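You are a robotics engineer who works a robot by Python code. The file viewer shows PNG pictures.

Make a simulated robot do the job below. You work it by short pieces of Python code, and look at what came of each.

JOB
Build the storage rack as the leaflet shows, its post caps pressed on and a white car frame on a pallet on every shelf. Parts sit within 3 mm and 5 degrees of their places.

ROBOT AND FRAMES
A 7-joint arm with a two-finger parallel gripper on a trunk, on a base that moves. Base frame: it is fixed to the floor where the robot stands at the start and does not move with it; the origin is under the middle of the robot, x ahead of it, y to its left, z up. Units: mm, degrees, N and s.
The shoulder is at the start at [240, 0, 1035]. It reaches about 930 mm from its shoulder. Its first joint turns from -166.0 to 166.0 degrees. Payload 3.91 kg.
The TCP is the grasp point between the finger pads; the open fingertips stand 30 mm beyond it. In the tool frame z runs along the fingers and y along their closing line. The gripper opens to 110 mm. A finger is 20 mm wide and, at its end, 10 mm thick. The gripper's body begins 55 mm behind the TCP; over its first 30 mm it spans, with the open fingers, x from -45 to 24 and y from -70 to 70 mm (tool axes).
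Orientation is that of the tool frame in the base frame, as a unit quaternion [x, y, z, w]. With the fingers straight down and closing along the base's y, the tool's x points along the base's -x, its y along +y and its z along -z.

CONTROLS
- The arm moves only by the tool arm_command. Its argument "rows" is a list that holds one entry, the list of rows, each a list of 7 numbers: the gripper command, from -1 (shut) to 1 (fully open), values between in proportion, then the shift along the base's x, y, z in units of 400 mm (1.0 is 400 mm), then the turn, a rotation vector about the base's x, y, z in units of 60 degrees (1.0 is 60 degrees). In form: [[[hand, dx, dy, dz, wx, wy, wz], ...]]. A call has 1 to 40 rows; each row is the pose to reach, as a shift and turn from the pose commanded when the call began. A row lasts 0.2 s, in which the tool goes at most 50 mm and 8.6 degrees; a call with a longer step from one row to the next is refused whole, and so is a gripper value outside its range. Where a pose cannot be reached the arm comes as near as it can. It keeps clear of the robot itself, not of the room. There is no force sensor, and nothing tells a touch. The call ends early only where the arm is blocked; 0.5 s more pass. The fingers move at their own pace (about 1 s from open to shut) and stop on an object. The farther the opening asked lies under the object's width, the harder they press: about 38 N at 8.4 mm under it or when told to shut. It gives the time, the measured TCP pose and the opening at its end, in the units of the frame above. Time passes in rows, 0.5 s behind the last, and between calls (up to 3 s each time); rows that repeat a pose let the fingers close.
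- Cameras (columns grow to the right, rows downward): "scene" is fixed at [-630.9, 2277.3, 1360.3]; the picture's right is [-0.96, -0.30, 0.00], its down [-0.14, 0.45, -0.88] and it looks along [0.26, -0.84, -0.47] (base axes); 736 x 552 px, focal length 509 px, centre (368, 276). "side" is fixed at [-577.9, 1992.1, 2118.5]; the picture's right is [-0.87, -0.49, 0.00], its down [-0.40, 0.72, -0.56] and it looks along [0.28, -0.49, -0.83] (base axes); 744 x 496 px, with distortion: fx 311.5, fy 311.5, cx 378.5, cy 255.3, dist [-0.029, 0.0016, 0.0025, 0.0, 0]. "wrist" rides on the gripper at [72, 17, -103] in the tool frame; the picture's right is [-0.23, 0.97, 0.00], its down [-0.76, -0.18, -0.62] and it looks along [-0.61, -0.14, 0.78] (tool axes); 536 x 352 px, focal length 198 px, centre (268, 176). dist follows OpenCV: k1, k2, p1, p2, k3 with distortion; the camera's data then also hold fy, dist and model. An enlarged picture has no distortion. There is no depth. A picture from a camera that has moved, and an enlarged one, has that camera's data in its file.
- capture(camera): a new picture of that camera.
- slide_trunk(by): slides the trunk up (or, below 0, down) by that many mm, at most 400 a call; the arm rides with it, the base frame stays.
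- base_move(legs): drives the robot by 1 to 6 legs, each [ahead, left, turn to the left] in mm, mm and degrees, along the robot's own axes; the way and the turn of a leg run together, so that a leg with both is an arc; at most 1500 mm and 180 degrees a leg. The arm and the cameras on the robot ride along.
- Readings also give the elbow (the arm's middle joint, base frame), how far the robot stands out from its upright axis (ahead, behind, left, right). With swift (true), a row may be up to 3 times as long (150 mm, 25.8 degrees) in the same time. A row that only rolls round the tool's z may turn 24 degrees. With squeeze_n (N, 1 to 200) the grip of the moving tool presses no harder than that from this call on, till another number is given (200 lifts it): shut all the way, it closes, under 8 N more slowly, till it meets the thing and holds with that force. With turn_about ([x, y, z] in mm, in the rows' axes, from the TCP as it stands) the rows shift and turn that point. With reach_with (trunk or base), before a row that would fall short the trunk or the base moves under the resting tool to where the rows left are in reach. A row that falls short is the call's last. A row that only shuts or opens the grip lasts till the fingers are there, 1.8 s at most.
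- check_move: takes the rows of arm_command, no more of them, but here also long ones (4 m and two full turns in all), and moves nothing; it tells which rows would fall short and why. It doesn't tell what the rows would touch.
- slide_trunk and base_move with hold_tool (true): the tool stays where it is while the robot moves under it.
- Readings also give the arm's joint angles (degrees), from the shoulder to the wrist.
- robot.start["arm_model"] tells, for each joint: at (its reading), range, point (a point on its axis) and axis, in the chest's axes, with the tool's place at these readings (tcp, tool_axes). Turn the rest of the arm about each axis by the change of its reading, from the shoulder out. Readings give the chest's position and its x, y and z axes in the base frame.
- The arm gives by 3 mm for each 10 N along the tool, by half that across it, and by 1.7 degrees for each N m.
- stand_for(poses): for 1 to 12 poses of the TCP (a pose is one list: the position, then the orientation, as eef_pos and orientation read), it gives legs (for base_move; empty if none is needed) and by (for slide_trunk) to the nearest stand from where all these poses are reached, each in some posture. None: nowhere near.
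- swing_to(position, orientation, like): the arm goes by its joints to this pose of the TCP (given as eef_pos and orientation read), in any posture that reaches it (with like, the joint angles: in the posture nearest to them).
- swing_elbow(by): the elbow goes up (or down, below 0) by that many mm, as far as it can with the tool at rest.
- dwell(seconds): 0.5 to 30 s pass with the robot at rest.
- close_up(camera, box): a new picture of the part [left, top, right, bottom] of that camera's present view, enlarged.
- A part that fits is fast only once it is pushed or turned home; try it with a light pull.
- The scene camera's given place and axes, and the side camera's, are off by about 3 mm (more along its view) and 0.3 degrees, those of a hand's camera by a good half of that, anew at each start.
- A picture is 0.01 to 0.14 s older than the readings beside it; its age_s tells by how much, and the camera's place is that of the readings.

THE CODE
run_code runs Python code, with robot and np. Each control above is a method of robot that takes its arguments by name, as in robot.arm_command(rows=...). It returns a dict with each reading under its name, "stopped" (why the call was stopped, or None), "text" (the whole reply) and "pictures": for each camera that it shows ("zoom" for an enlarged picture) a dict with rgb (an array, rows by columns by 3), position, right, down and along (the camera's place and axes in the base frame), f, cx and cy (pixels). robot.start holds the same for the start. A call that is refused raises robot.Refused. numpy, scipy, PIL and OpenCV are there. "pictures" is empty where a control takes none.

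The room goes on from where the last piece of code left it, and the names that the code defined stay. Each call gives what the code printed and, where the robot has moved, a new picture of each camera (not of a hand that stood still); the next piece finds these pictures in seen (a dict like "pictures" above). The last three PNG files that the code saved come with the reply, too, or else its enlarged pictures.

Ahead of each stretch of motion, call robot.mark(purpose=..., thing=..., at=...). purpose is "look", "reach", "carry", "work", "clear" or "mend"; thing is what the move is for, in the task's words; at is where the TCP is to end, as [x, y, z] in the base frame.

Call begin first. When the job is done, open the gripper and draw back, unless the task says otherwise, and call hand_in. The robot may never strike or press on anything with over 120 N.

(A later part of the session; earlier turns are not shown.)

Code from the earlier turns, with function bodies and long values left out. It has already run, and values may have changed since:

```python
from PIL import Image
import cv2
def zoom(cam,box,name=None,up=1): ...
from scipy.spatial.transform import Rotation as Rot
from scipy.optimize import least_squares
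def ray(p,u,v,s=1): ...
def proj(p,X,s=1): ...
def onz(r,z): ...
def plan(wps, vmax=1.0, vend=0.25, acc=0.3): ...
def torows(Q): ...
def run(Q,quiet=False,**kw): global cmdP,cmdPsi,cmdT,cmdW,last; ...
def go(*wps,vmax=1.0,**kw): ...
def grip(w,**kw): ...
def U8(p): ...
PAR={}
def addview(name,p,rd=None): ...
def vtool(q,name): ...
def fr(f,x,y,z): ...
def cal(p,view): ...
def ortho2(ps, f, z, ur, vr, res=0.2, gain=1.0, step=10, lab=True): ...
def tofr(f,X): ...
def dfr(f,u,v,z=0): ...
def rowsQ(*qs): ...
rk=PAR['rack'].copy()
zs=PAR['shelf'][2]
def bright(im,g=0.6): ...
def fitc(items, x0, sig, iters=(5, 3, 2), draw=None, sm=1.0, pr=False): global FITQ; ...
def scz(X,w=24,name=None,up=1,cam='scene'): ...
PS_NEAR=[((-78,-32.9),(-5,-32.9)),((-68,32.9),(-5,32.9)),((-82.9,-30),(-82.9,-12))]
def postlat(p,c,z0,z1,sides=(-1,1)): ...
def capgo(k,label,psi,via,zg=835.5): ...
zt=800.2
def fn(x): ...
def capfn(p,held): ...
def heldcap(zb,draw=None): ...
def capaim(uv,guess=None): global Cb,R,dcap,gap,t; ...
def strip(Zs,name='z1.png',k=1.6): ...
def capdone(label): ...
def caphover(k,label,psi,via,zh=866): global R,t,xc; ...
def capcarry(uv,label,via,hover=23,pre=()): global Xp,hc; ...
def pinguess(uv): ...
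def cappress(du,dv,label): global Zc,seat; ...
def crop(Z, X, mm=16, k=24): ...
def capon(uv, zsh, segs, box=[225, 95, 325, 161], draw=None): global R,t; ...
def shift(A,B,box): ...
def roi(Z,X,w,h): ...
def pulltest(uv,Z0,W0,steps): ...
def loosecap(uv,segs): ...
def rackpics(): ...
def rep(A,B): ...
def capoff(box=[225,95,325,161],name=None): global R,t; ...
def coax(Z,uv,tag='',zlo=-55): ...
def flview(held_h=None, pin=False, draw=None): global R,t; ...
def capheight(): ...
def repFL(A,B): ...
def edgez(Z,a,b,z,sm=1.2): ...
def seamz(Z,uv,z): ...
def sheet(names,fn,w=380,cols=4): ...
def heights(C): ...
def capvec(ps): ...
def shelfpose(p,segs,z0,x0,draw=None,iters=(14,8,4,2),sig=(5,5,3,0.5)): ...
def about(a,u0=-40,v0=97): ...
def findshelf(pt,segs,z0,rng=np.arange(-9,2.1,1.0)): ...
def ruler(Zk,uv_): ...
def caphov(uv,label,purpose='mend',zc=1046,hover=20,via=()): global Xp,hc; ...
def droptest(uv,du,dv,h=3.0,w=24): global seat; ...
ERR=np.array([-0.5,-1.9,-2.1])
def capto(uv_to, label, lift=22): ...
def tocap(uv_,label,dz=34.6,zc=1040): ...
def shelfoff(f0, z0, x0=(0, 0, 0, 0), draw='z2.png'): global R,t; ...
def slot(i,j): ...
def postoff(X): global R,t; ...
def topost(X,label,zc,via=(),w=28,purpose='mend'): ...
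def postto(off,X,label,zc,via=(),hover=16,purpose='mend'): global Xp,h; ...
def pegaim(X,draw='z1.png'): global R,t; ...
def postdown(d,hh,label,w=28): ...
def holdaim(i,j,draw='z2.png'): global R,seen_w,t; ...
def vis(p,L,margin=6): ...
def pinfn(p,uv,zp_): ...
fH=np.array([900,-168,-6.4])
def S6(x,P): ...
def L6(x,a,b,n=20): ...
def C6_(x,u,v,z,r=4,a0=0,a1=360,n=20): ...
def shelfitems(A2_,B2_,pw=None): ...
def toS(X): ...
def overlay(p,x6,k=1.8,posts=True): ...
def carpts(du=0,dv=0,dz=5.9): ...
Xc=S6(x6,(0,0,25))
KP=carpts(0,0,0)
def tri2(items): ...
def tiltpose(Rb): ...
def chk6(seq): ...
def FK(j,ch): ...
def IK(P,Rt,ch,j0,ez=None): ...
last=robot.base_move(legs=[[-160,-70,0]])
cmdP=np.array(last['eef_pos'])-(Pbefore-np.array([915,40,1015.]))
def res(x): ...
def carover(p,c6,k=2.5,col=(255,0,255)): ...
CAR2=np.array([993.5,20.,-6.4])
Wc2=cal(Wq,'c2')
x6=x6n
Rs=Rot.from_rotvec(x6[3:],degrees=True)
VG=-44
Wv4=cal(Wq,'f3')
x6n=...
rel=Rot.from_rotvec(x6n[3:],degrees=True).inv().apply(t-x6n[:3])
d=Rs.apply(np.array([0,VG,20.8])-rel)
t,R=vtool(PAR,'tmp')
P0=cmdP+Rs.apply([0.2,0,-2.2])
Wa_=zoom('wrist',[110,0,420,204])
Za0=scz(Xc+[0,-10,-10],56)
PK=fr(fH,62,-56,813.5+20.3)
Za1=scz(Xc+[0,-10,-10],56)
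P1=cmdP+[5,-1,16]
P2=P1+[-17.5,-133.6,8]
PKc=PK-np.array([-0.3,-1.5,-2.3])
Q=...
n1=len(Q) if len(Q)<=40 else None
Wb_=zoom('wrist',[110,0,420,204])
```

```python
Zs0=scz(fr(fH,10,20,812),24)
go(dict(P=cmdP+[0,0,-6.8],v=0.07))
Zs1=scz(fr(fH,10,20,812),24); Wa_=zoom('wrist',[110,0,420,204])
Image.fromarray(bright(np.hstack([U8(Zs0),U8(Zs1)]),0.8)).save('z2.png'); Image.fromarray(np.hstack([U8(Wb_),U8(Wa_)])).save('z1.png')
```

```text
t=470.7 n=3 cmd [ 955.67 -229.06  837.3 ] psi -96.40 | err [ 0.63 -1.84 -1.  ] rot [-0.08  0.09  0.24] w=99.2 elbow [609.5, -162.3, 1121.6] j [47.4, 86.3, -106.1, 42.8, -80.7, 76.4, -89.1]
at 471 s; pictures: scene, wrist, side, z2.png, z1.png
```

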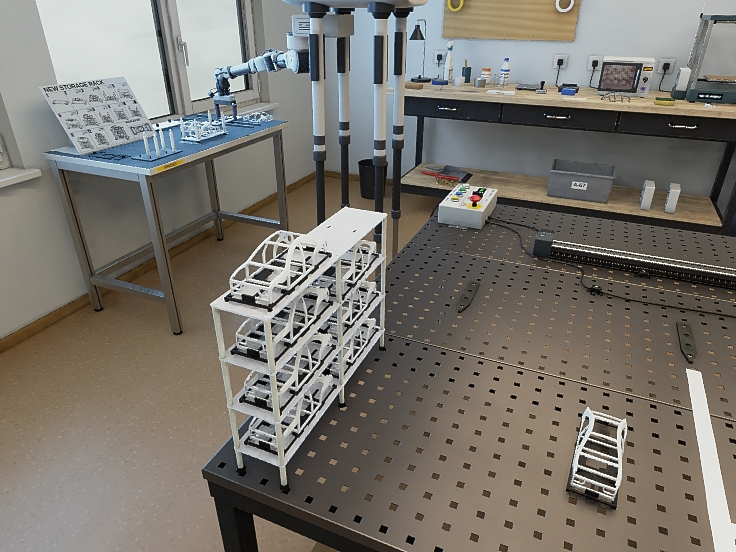

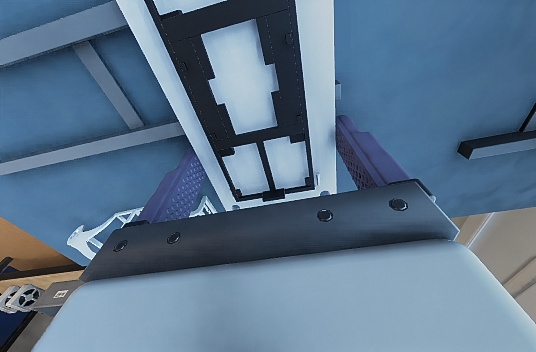

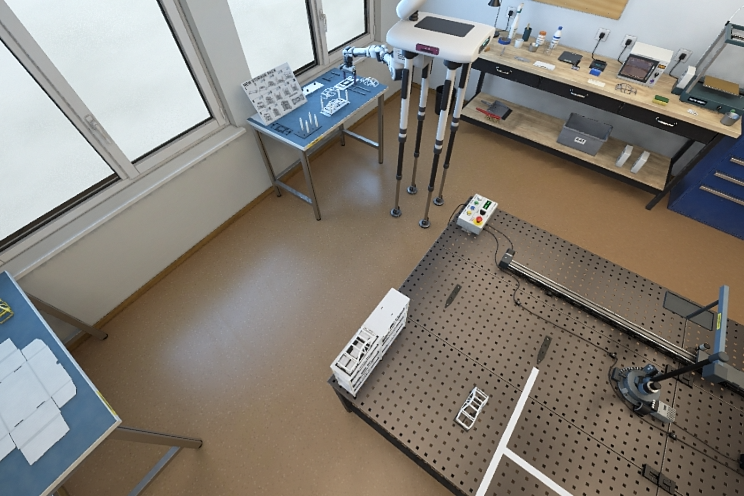

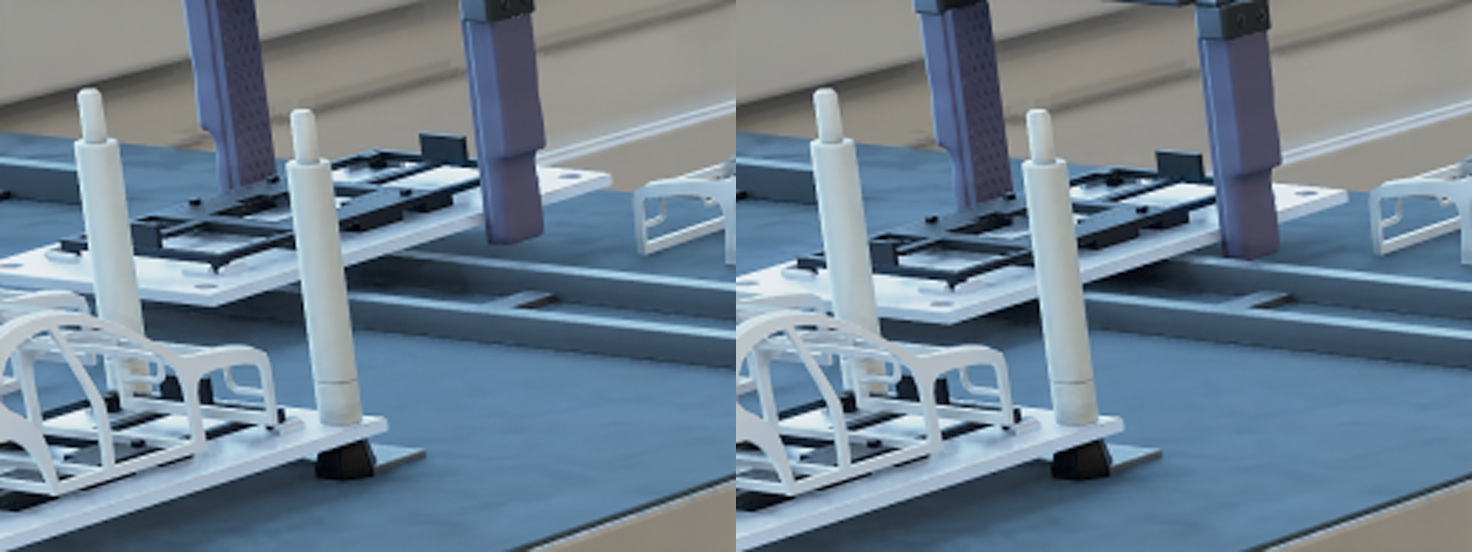

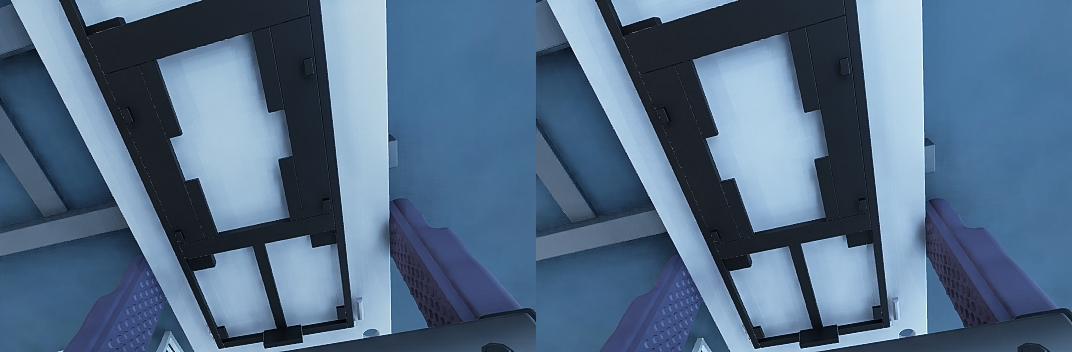

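```python
robot.mark(purpose='clear',thing='middle shelf',at=[float(cmdP[0]),float(cmdP[1]),960.0]); grip(110)
Wa_=zoom('wrist',[110,0,420,204]); addview('h1',Wa_,last); Wh1=cal(Wa_,'h1')
Za=scz(fr(rk,0,0,zs+25),36); Zb=scz(fr(rk,0,20,zs+25),24,cam='side')
oa=dict(srN=(735,688),sfN=(1005,606),fbN=(1128,565),ftN=(1114,440)); ob_=dict(srN=(678,570),sfN=(808,483),fbN=(873,430),ftN=(872,374))
def res(x): return np.concatenate([(proj(p,S6(x,KP[n]),k)-np.array(q))/5 for p,o,k in((Za,oa,1.8),(Zb,ob_,1.6)) for n,q in o.items()]+[x[3:5]/3,[(x[2]-zs-6.5)/2]])
s=least_squares(res,np.r_[rk[:2],zs+6,0,0,-6.4]); d6=s.x; print(d6,tofr(rk,d6[:3]),np.round(s.fun,1))
Image.fromarray(np.hstack([carover(Za,d6,1.2)[:595],carover(Zb,d6,1.2)[:595,:800]])).save('z1.png')
Image.fromarray(bright(U8(scz(fr(fH,62,-10,815),50)),0.8)).save('z2.png')
```

```text
t=471.4 n=1 cmd [ 955.67 -229.06  837.3 ] psi -96.40 | err [ 0.73 -1.84 -0.9 ] rot [-0.08  0.09  0.24] w=109.7 elbow [609.5, -162.3, 1121.6] j [47.4, 86.2, -106.1, 42.8, -80.8, 76.4, -89.2] 
[831.26 171.49 822.11   0.57  -0.09  -6.26] [-15.38  16.7  822.11] [ 0.5 -0.3 -1.1  0.6  0.8 -0.   0.4 -0.1 -0.2  0.5 -0.2  0.1  0.1  0.3 -0.8 -1.   0.2 -0.   0.2]
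at 471 s; pictures: scene, wrist, side, z1.png, z2.png
```

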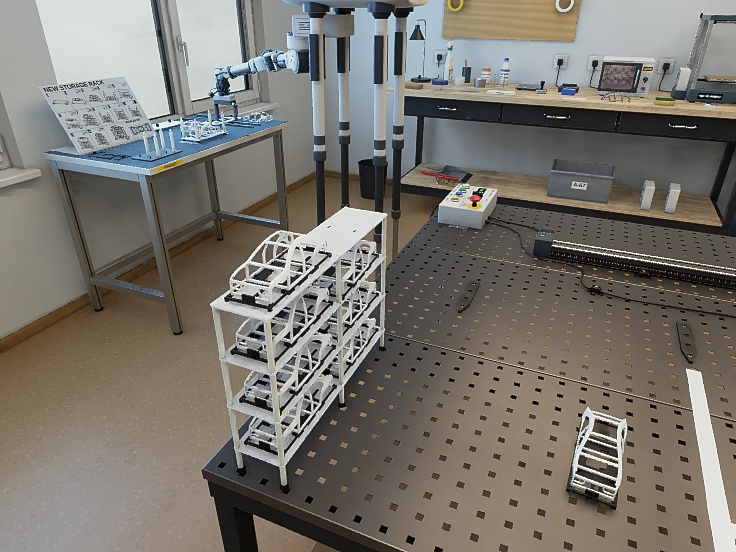

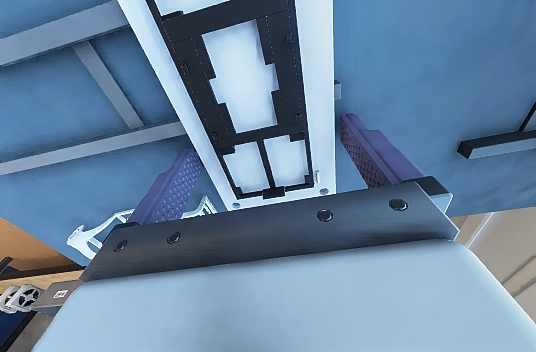

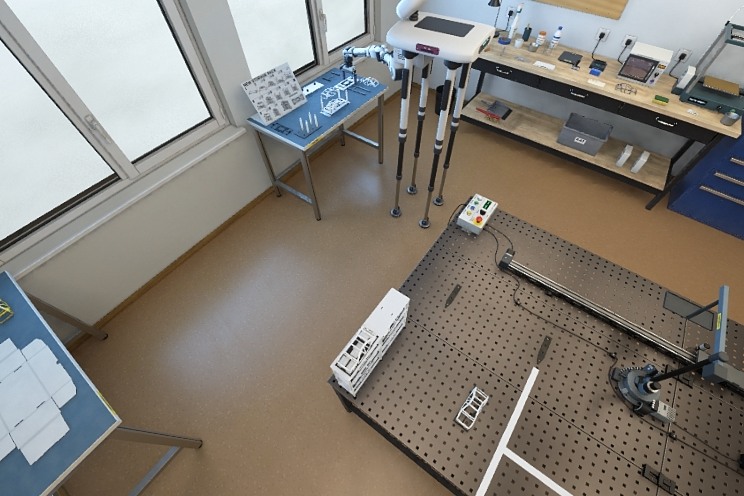

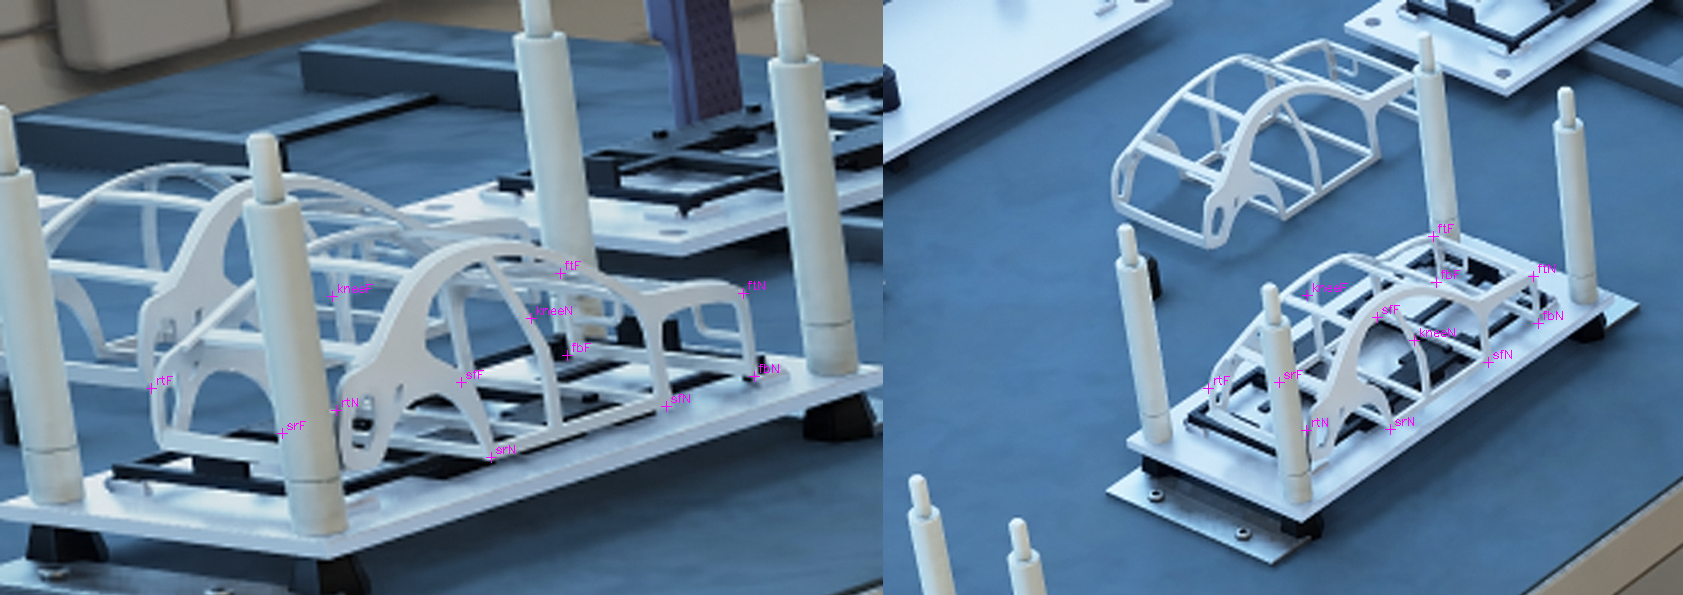

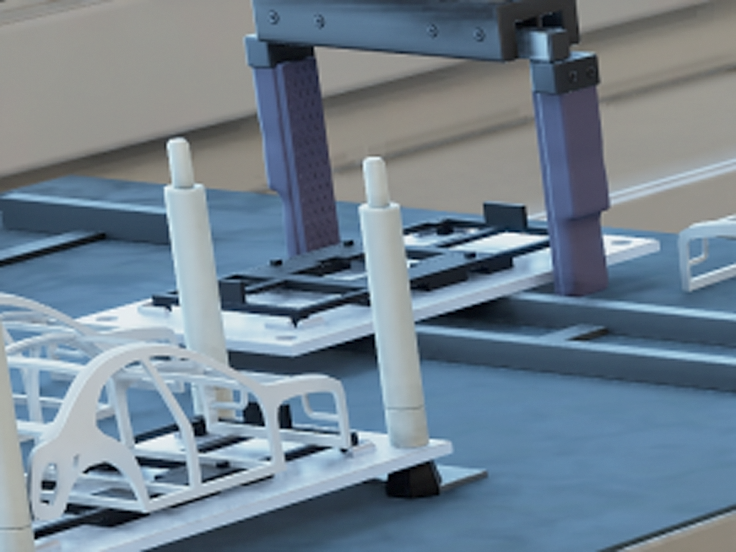

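```python
f1=np.r_[d6[:2],d6[5]]; Pg=fr(f1,0,30,822+32.5)
robot.mark(purpose='mend',thing='white car frame on the bottom shelf, knocked off its seat',at=list(map(float,Pg)))
go(dict(P=cmdP+[0,0,25],v=0.4,r=5),dict(P=cmdP+[0,10,125],w=100,r=50),dict(P=np.r_[Pg[:2]-ERR[:2],962],w=82,r=25),dict(P=Pg-ERR+[0,0,50],v=0.5,r=2),dict(P=Pg-ERR+[0,0,44],v=0.12))
Wq=zoom('wrist',[140,0,400,200]); addview('d1',Wq,last); Wd1=cal(Wq,'d1')
im=carover(Wd1,d6,2.3)
Image.fromarray(im).save('z1.png')
```

```text
t=475.2 n=17 cmd [835.02 203.21 900.6 ] psi -96.40 | err [-0.52 -0.51 -0.9 ] rot [-0.48  0.19  0.49] w=83.1 elbow [655.0, -92.9, 1205.7] j [34.2, 99.6, -105.4, 101.7, -83.4, 73.5, -19.1]
at 475 s; pictures: scene, wrist, side, z1.png
```

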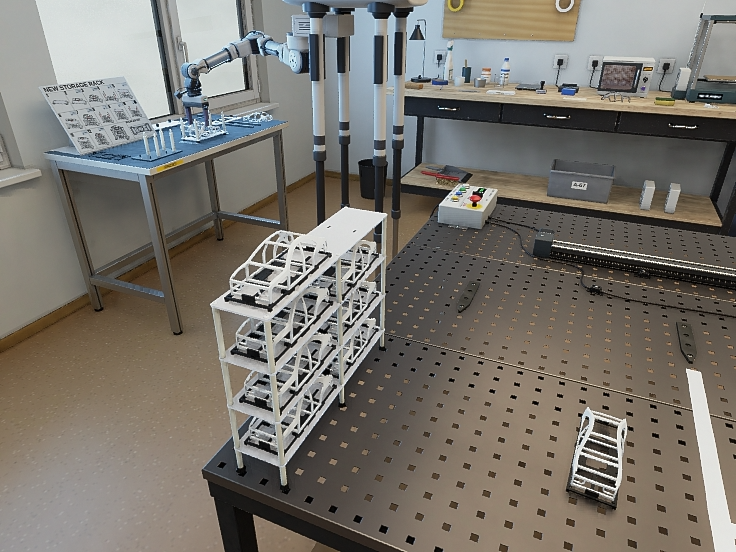

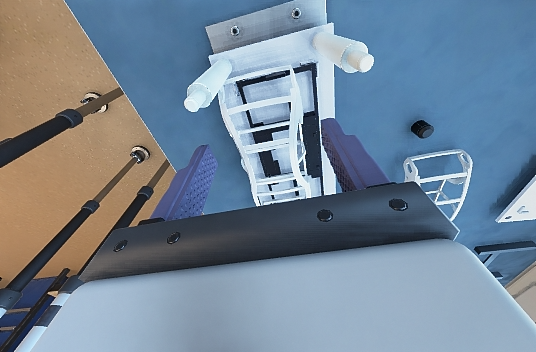

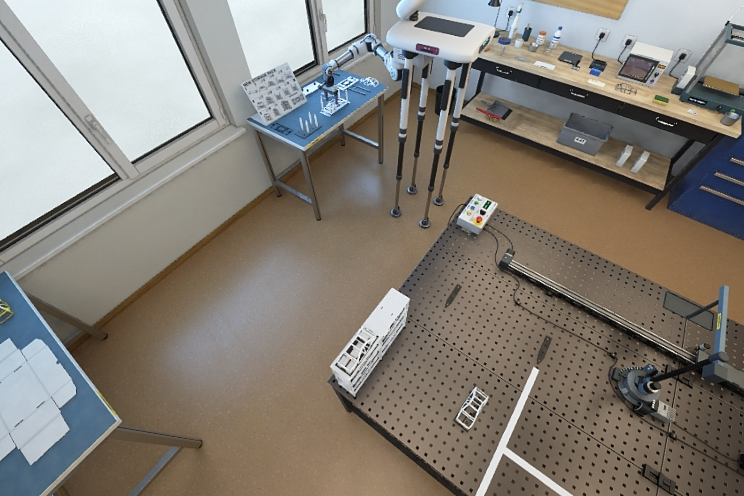

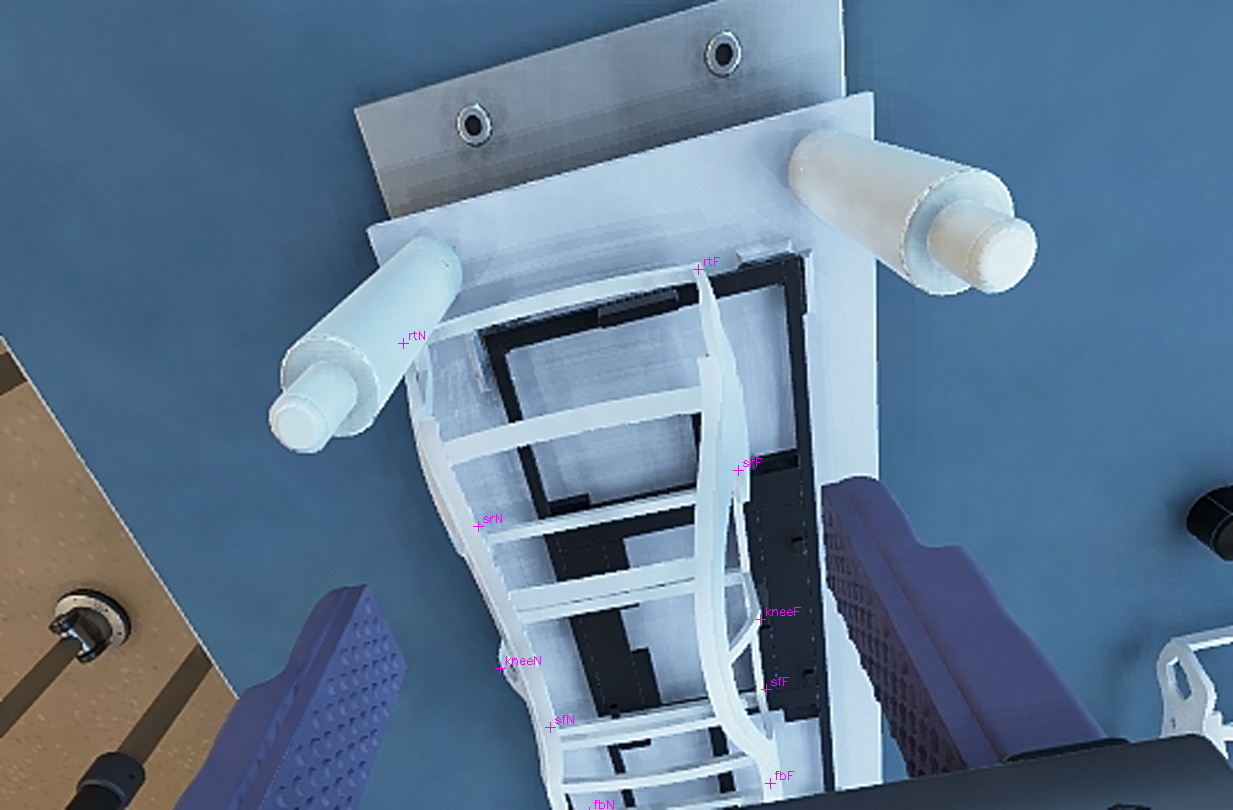

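```python
print(PS_NEAR)
o1=ortho2([Wc2],CAR2,zt+2.5,(-40,40),(-45,82),0.1,step=5)
Image.fromarray(o1).save('z1.png')
Wq=cal(zoom('wrist',[225,50,335,200]),'d1')
o2=ortho2([Wq],rk,zs+5.8,(-40,40),(-45,90),0.1,gain=1.0,step=5,lab=False); o2=bright(o2,0.55)
for u in range(-40,41,5):
    cv2.putText(o2,str(u),(2,int((40-u)*10)+4),0,0.4,(255,0,0),1)
    for v in range(-45,91,5): cv2.drawMarker(o2,(int((90-v)*10),int((40-u)*10)),(255,0,0),cv2.MARKER_CROSS,5,1)
for v in range(-45,91,5): cv2.putText(o2,str(v),(int((90-v)*10)-8,12),0,0.4,(255,0,0),1)
Image.fromarray(o2).save('z2.png')
```

```text
[((-78, -32.9), (-5, -32.9)), ((-68, 32.9), (-5, 32.9)), ((-82.9, -30), (-82.9, -12))]
at 475 s; pictures: z1.png, z2.png
```

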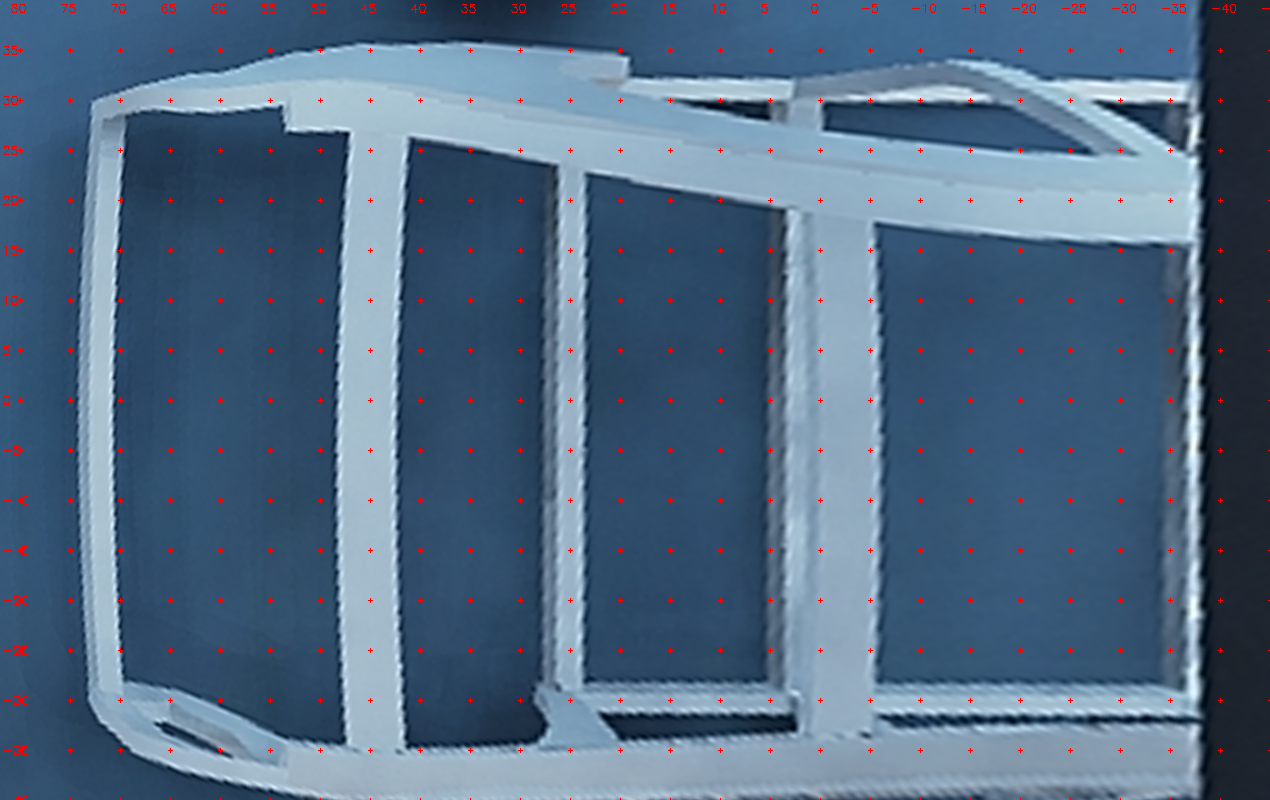

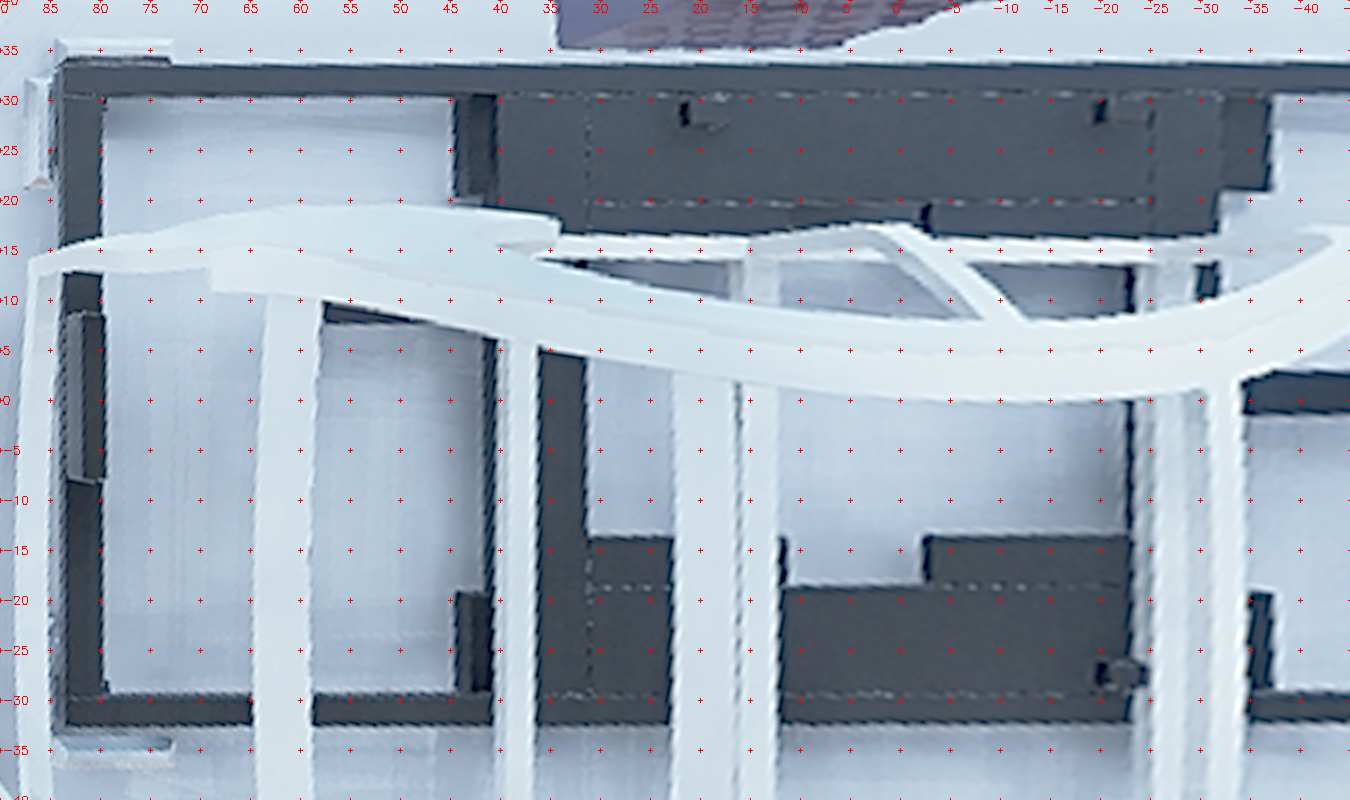

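```python
Sa_=zoom('scene',[215,222,345,320]); Sb_=zoom('scene',[540,400,690,512]); Sc_=zoom('side',[440,378,520,432])
Image.fromarray(cv2.resize(bright(U8(Sa_),0.85),None,fx=2,fy=2,interpolation=cv2.INTER_CUBIC)).save('z1.png'); Image.fromarray(cv2.resize(bright(U8(Sb_),0.7),None,fx=2,fy=2,interpolation=cv2.INTER_CUBIC)).save('z2.png'); Image.fromarray(cv2.resize(bright(U8(Sc_),0.7),None,fx=2,fy=2,interpolation=cv2.INTER_CUBIC)).save('z3.png')
```

```text
at 475 s; pictures: z1.png, z2.png, z3.png
```

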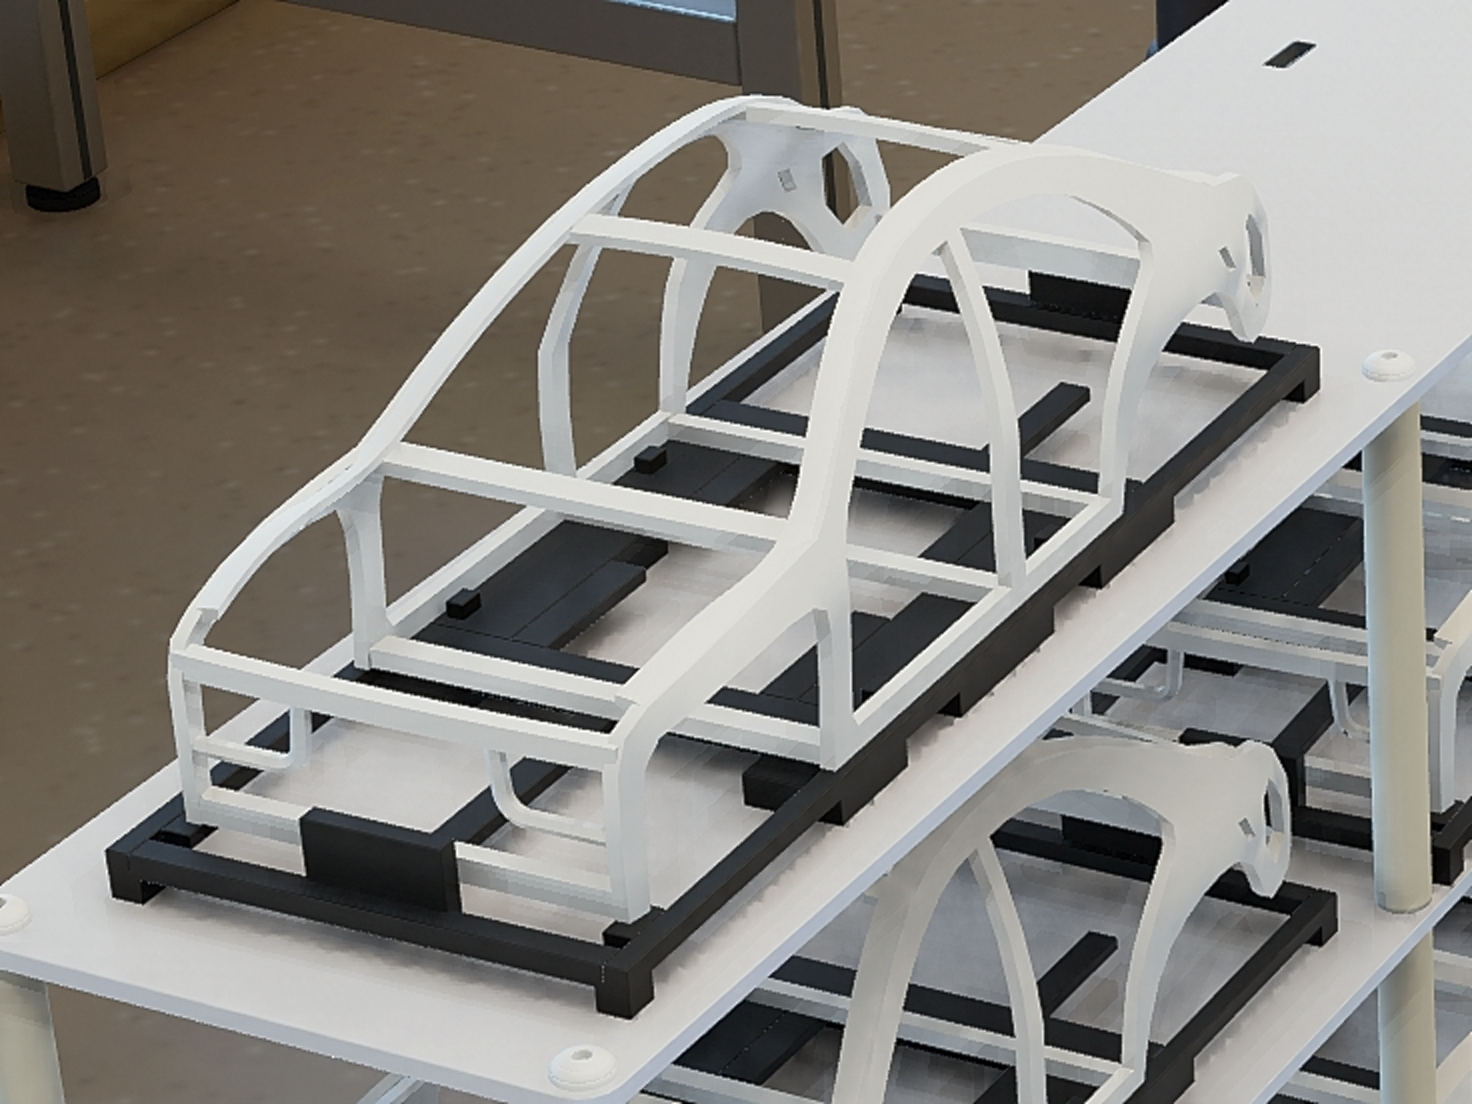

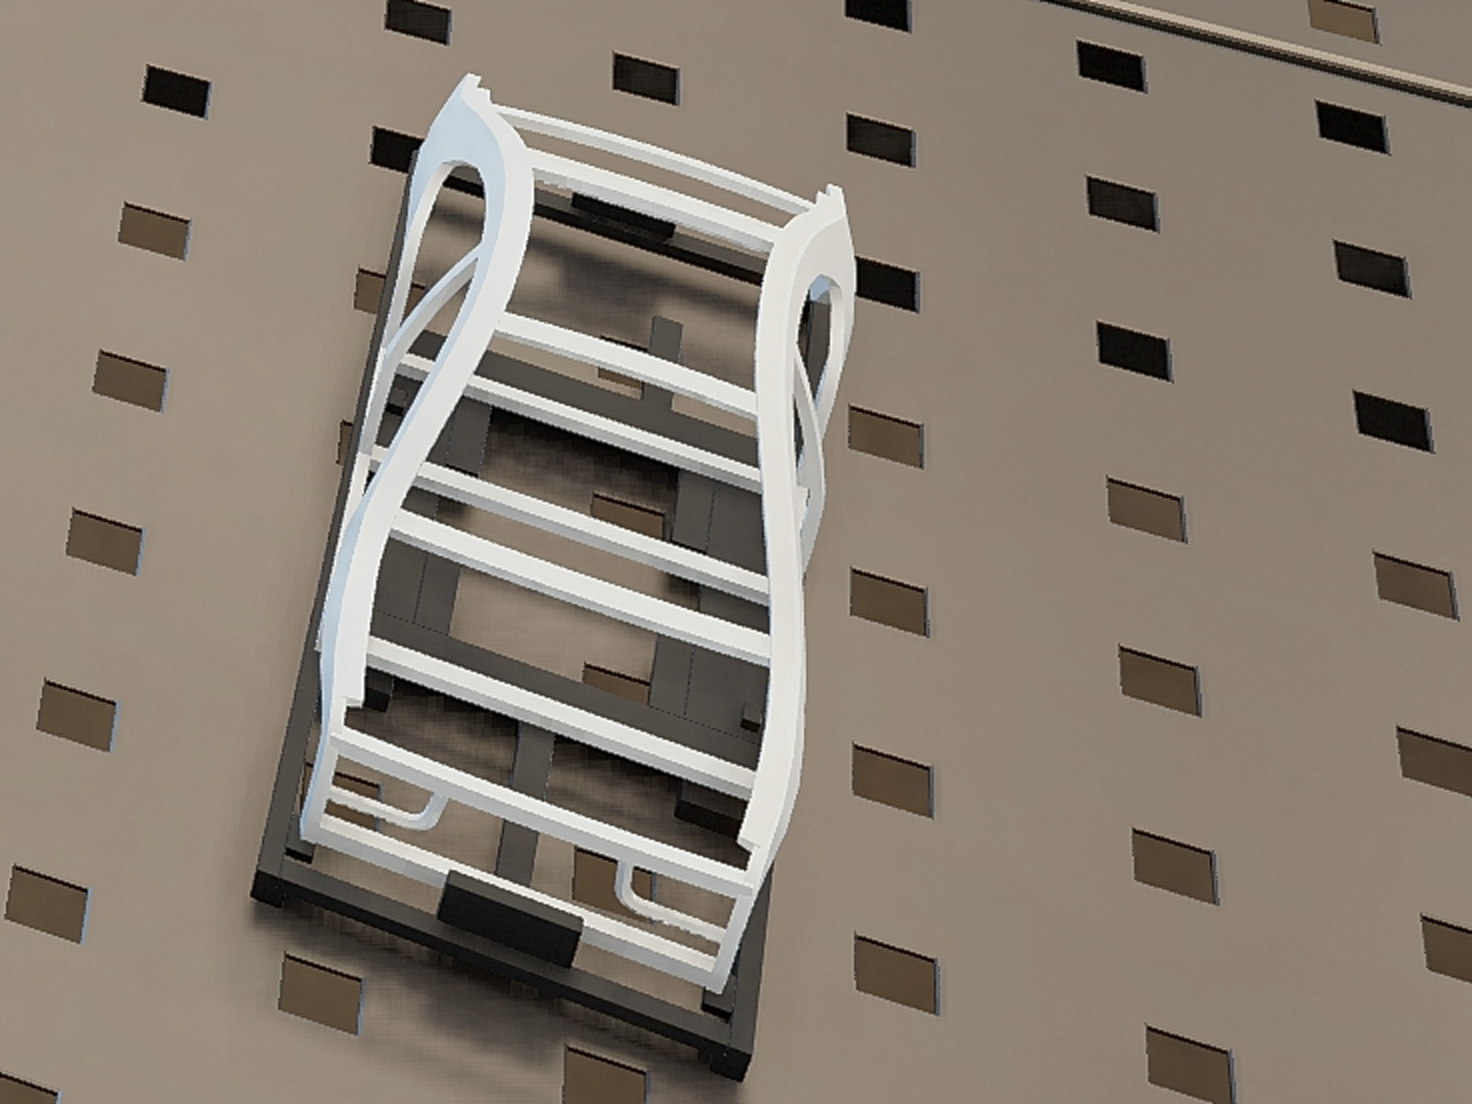

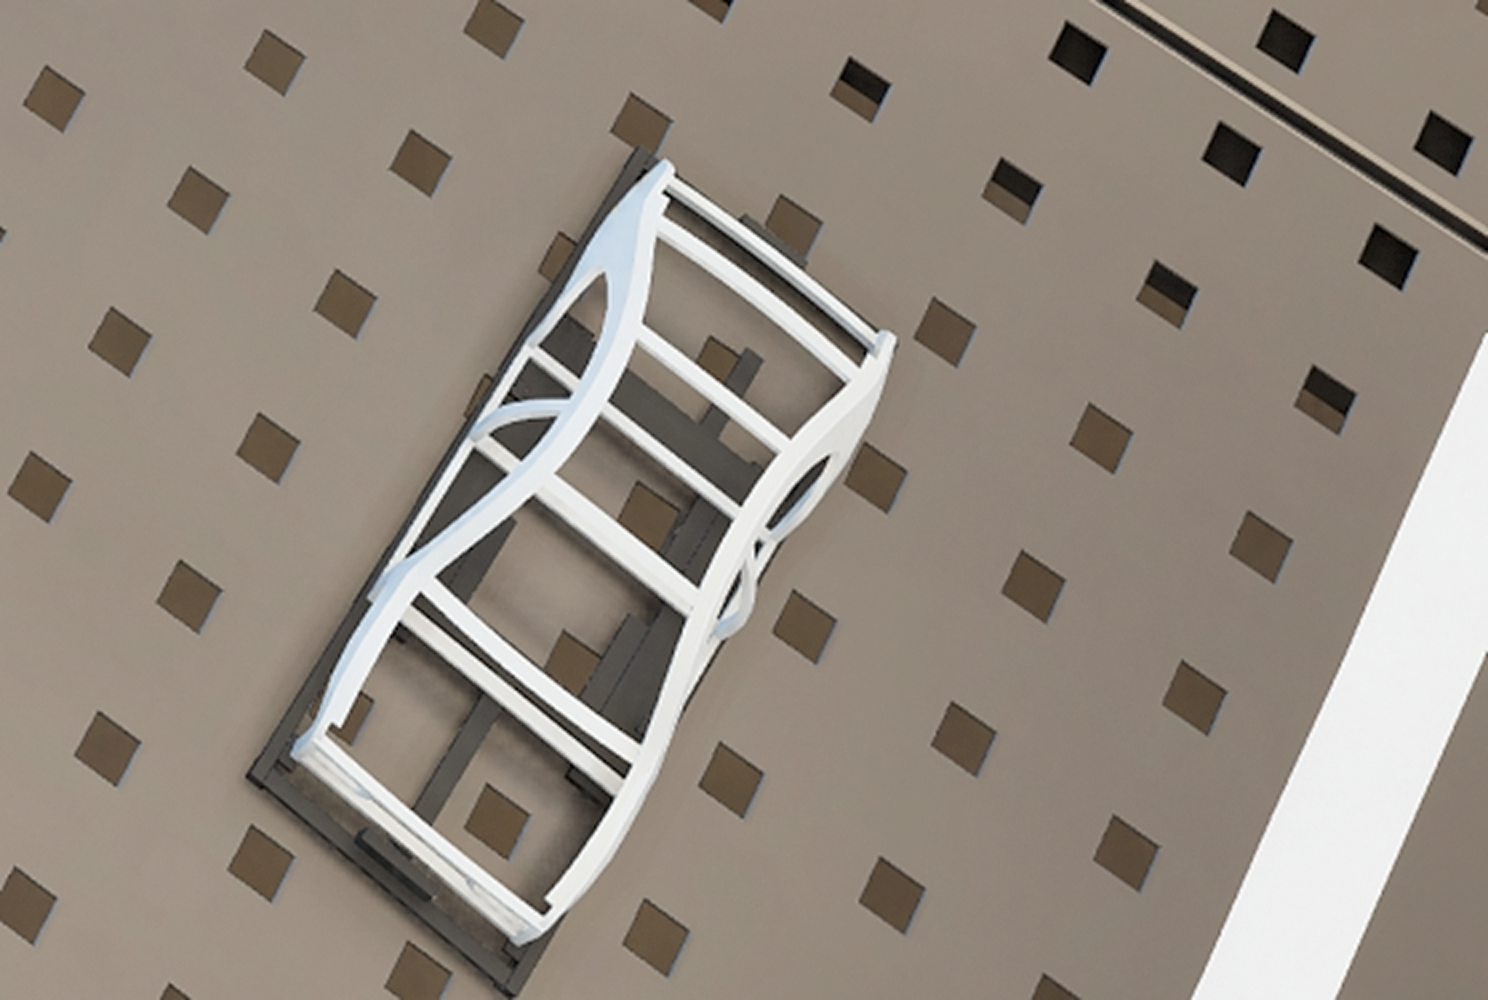

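```python
Sa_c=cal(Sa_,'scene')
# car front towards the camera: the picture's right side is the car's +u or -u; try both
for sg in(1,-1):
    ob=[((sg*32.9,-82.9,0),(632,991)),((-sg*32.9,-82.9,0),(107,850)),((sg*32.9,82.9,0),(1320,347))]
    X0=Sa_c['position']+ray(Sa_c,368,276)[1]*700 if isinstance(ray(Sa_c,368,276),tuple) else None
    best=None
    for th in(0,90,180,270):
        s=least_squares(lambda x:np.concatenate([proj(Sa_c,fr(x[:3],P[0],P[1],x[3]),2)-np.array(q) for P,q in ob]),[-400,1750,th,1050])
        if best is None or s.cost<best.cost: best=s
    x=best.x; print(sg,x,np.round(best.fun,1))
    if best.cost<200:
        for n,q in dict(sf=(838,770),sr=(1120,517),fb=(630,925),fb2=(190,826),sf2=(358,668)).items():
            print(n,tofr(x[:3],onz(ray(Sa_c,q[0]/2,q[1]/2),x[3])))
```

```text
1 [-343.82 1736.3   175.24 1044.51] [ -0.  -10.4  -1.9   8.8   2.3   2.4]
sf [  30.41  -35.9  1044.51]
sr [  30.78   31.06 1044.51]
fb [  26.76  -73.33 1044.51]
fb2 [ -28.62  -73.53 1044.51]
sf2 [ -32.28  -36.06 1044.51]
-1 [-252.27 1531.51  121.53  898.87] [-284.7 -288.3  257.2   50.4   11.7  243.6]
at 475 s; pictures: none, as the robot has not moved
```

```python
t,R=vtool(PAR,'d1'); Pg=fr(rk,-15.3,43.9,821.1+33); P0=cmdP+(Pg-t); print(P0-cmdP)
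go(dict(P=P0+[0,0,8],psi=-96.7,v=0.4,r=2),dict(P=P0,v=0.1))
grip(0,squeeze_n=14); assert 61<last['gripper_width']<65
CSEG=[((31.7,16),(31.7,4),2.5),((29.55,6),(29.55,3.5),2.5),((29.55,-3),(29.55,-20),2.5),((31.7,-24),(31.7,-34),2.5),((-29.55,21),(-29.55,6),0.2),((-29.55,-8),(-29.55,-33),0.2),((-25,23.6),(18,23.6),2.5)]
Pseat=fr(rk,0.6,0.6+4.3+30,821.1+33)
robot.mark(purpose='mend',thing='white car frame, back on its pallet on the bottom shelf',at=list(map(float,Pseat)))
Ph=cmdP+(Pseat-Pg)
go(dict(P=cmdP+[0,0,3],v=0.12,r=1),dict(P=cmdP+dfr(rk,0.5,-0.5,11),v=0.2,r=3),dict(P=Ph+[0,0,11],v=0.25,r=2),dict(P=Ph+[0,0,5.5],v=0.08))
Wq=zoom('wrist',[185,50,345,215]); addview('tmp',Wq,last); Wq=cal(Wq,'tmp'); t,R=vtool(PAR,'tmp'); print(tofr(rk,t))
def orth(p,f,z,ur,vr,res=0.1,g=0.6):
    o=bright(ortho2([p],f,z,ur,vr,res,lab=False),g).copy()
    for u in range(ur[0],ur[1]+1,5):
        cv2.putText(o,str(u),(2,int((ur[1]-u)/res)+4),0,0.4,(255,0,0),1)
        for v in range(vr[0],vr[1]+1,5): cv2.drawMarker(o,(int((vr[1]-v)/res),int((ur[1]-u)/res)),(255,0,0),cv2.MARKER_CROSS,5,1)
    for v in range(vr[0],vr[1]+1,5): cv2.putText(o,str(v),(int((vr[1]-v)/res)-8,12),0,0.4,(255,0,0),1)
    return o
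Image.fromarray(orth(Wq,rk,t[2]-33+2.5,(-40,40),(-40,90))).save('z1.png'); Image.fromarray(cv2.resize(U8(Wq),None,fx=2.5,fy=2.5,interpolation=cv2.INTER_CUBIC)).save('z2.png')
```

```text
[  0.04  -3.64 -45.03]
t=476.3 n=4 cmd [835.07 199.57 855.57] psi -96.70 | err [-0.27 -1.67 -3.17] rot [-0.4   0.1   0.38] w=83.1 elbow [659.1, -92.4, 1180.3] j [33.6, 96.1, -109.3, 100.5, -87.3, 70.3, -18.5] 
t=478.6 n=1 cmd [835.07 199.57 855.57] psi -96.70 | err [-0.67 -2.27 -2.47] rot [-0.24  0.1   0.21] w=63.3 elbow [661.1, -93.3, 1182.0] j [33.7, 96.1, -109.3, 100.5, -87.3, 70.3, -18.6] 
t=479.8 n=4 cmd [849.87 188.86 861.07] psi -96.70 | err [ 1.33 -2.76 -1.07] rot [-0.24  0.1   0.21] w=63.3 elbow [659.4, -94.4, 1182.5] j [34.1, 96.3, -108.7, 98.0, -86.1, 71.0, -21.6] 
[  2.31  33.77 860.14]
at 480 s; pictures: scene, wrist, side, z1.png, z2.png
```

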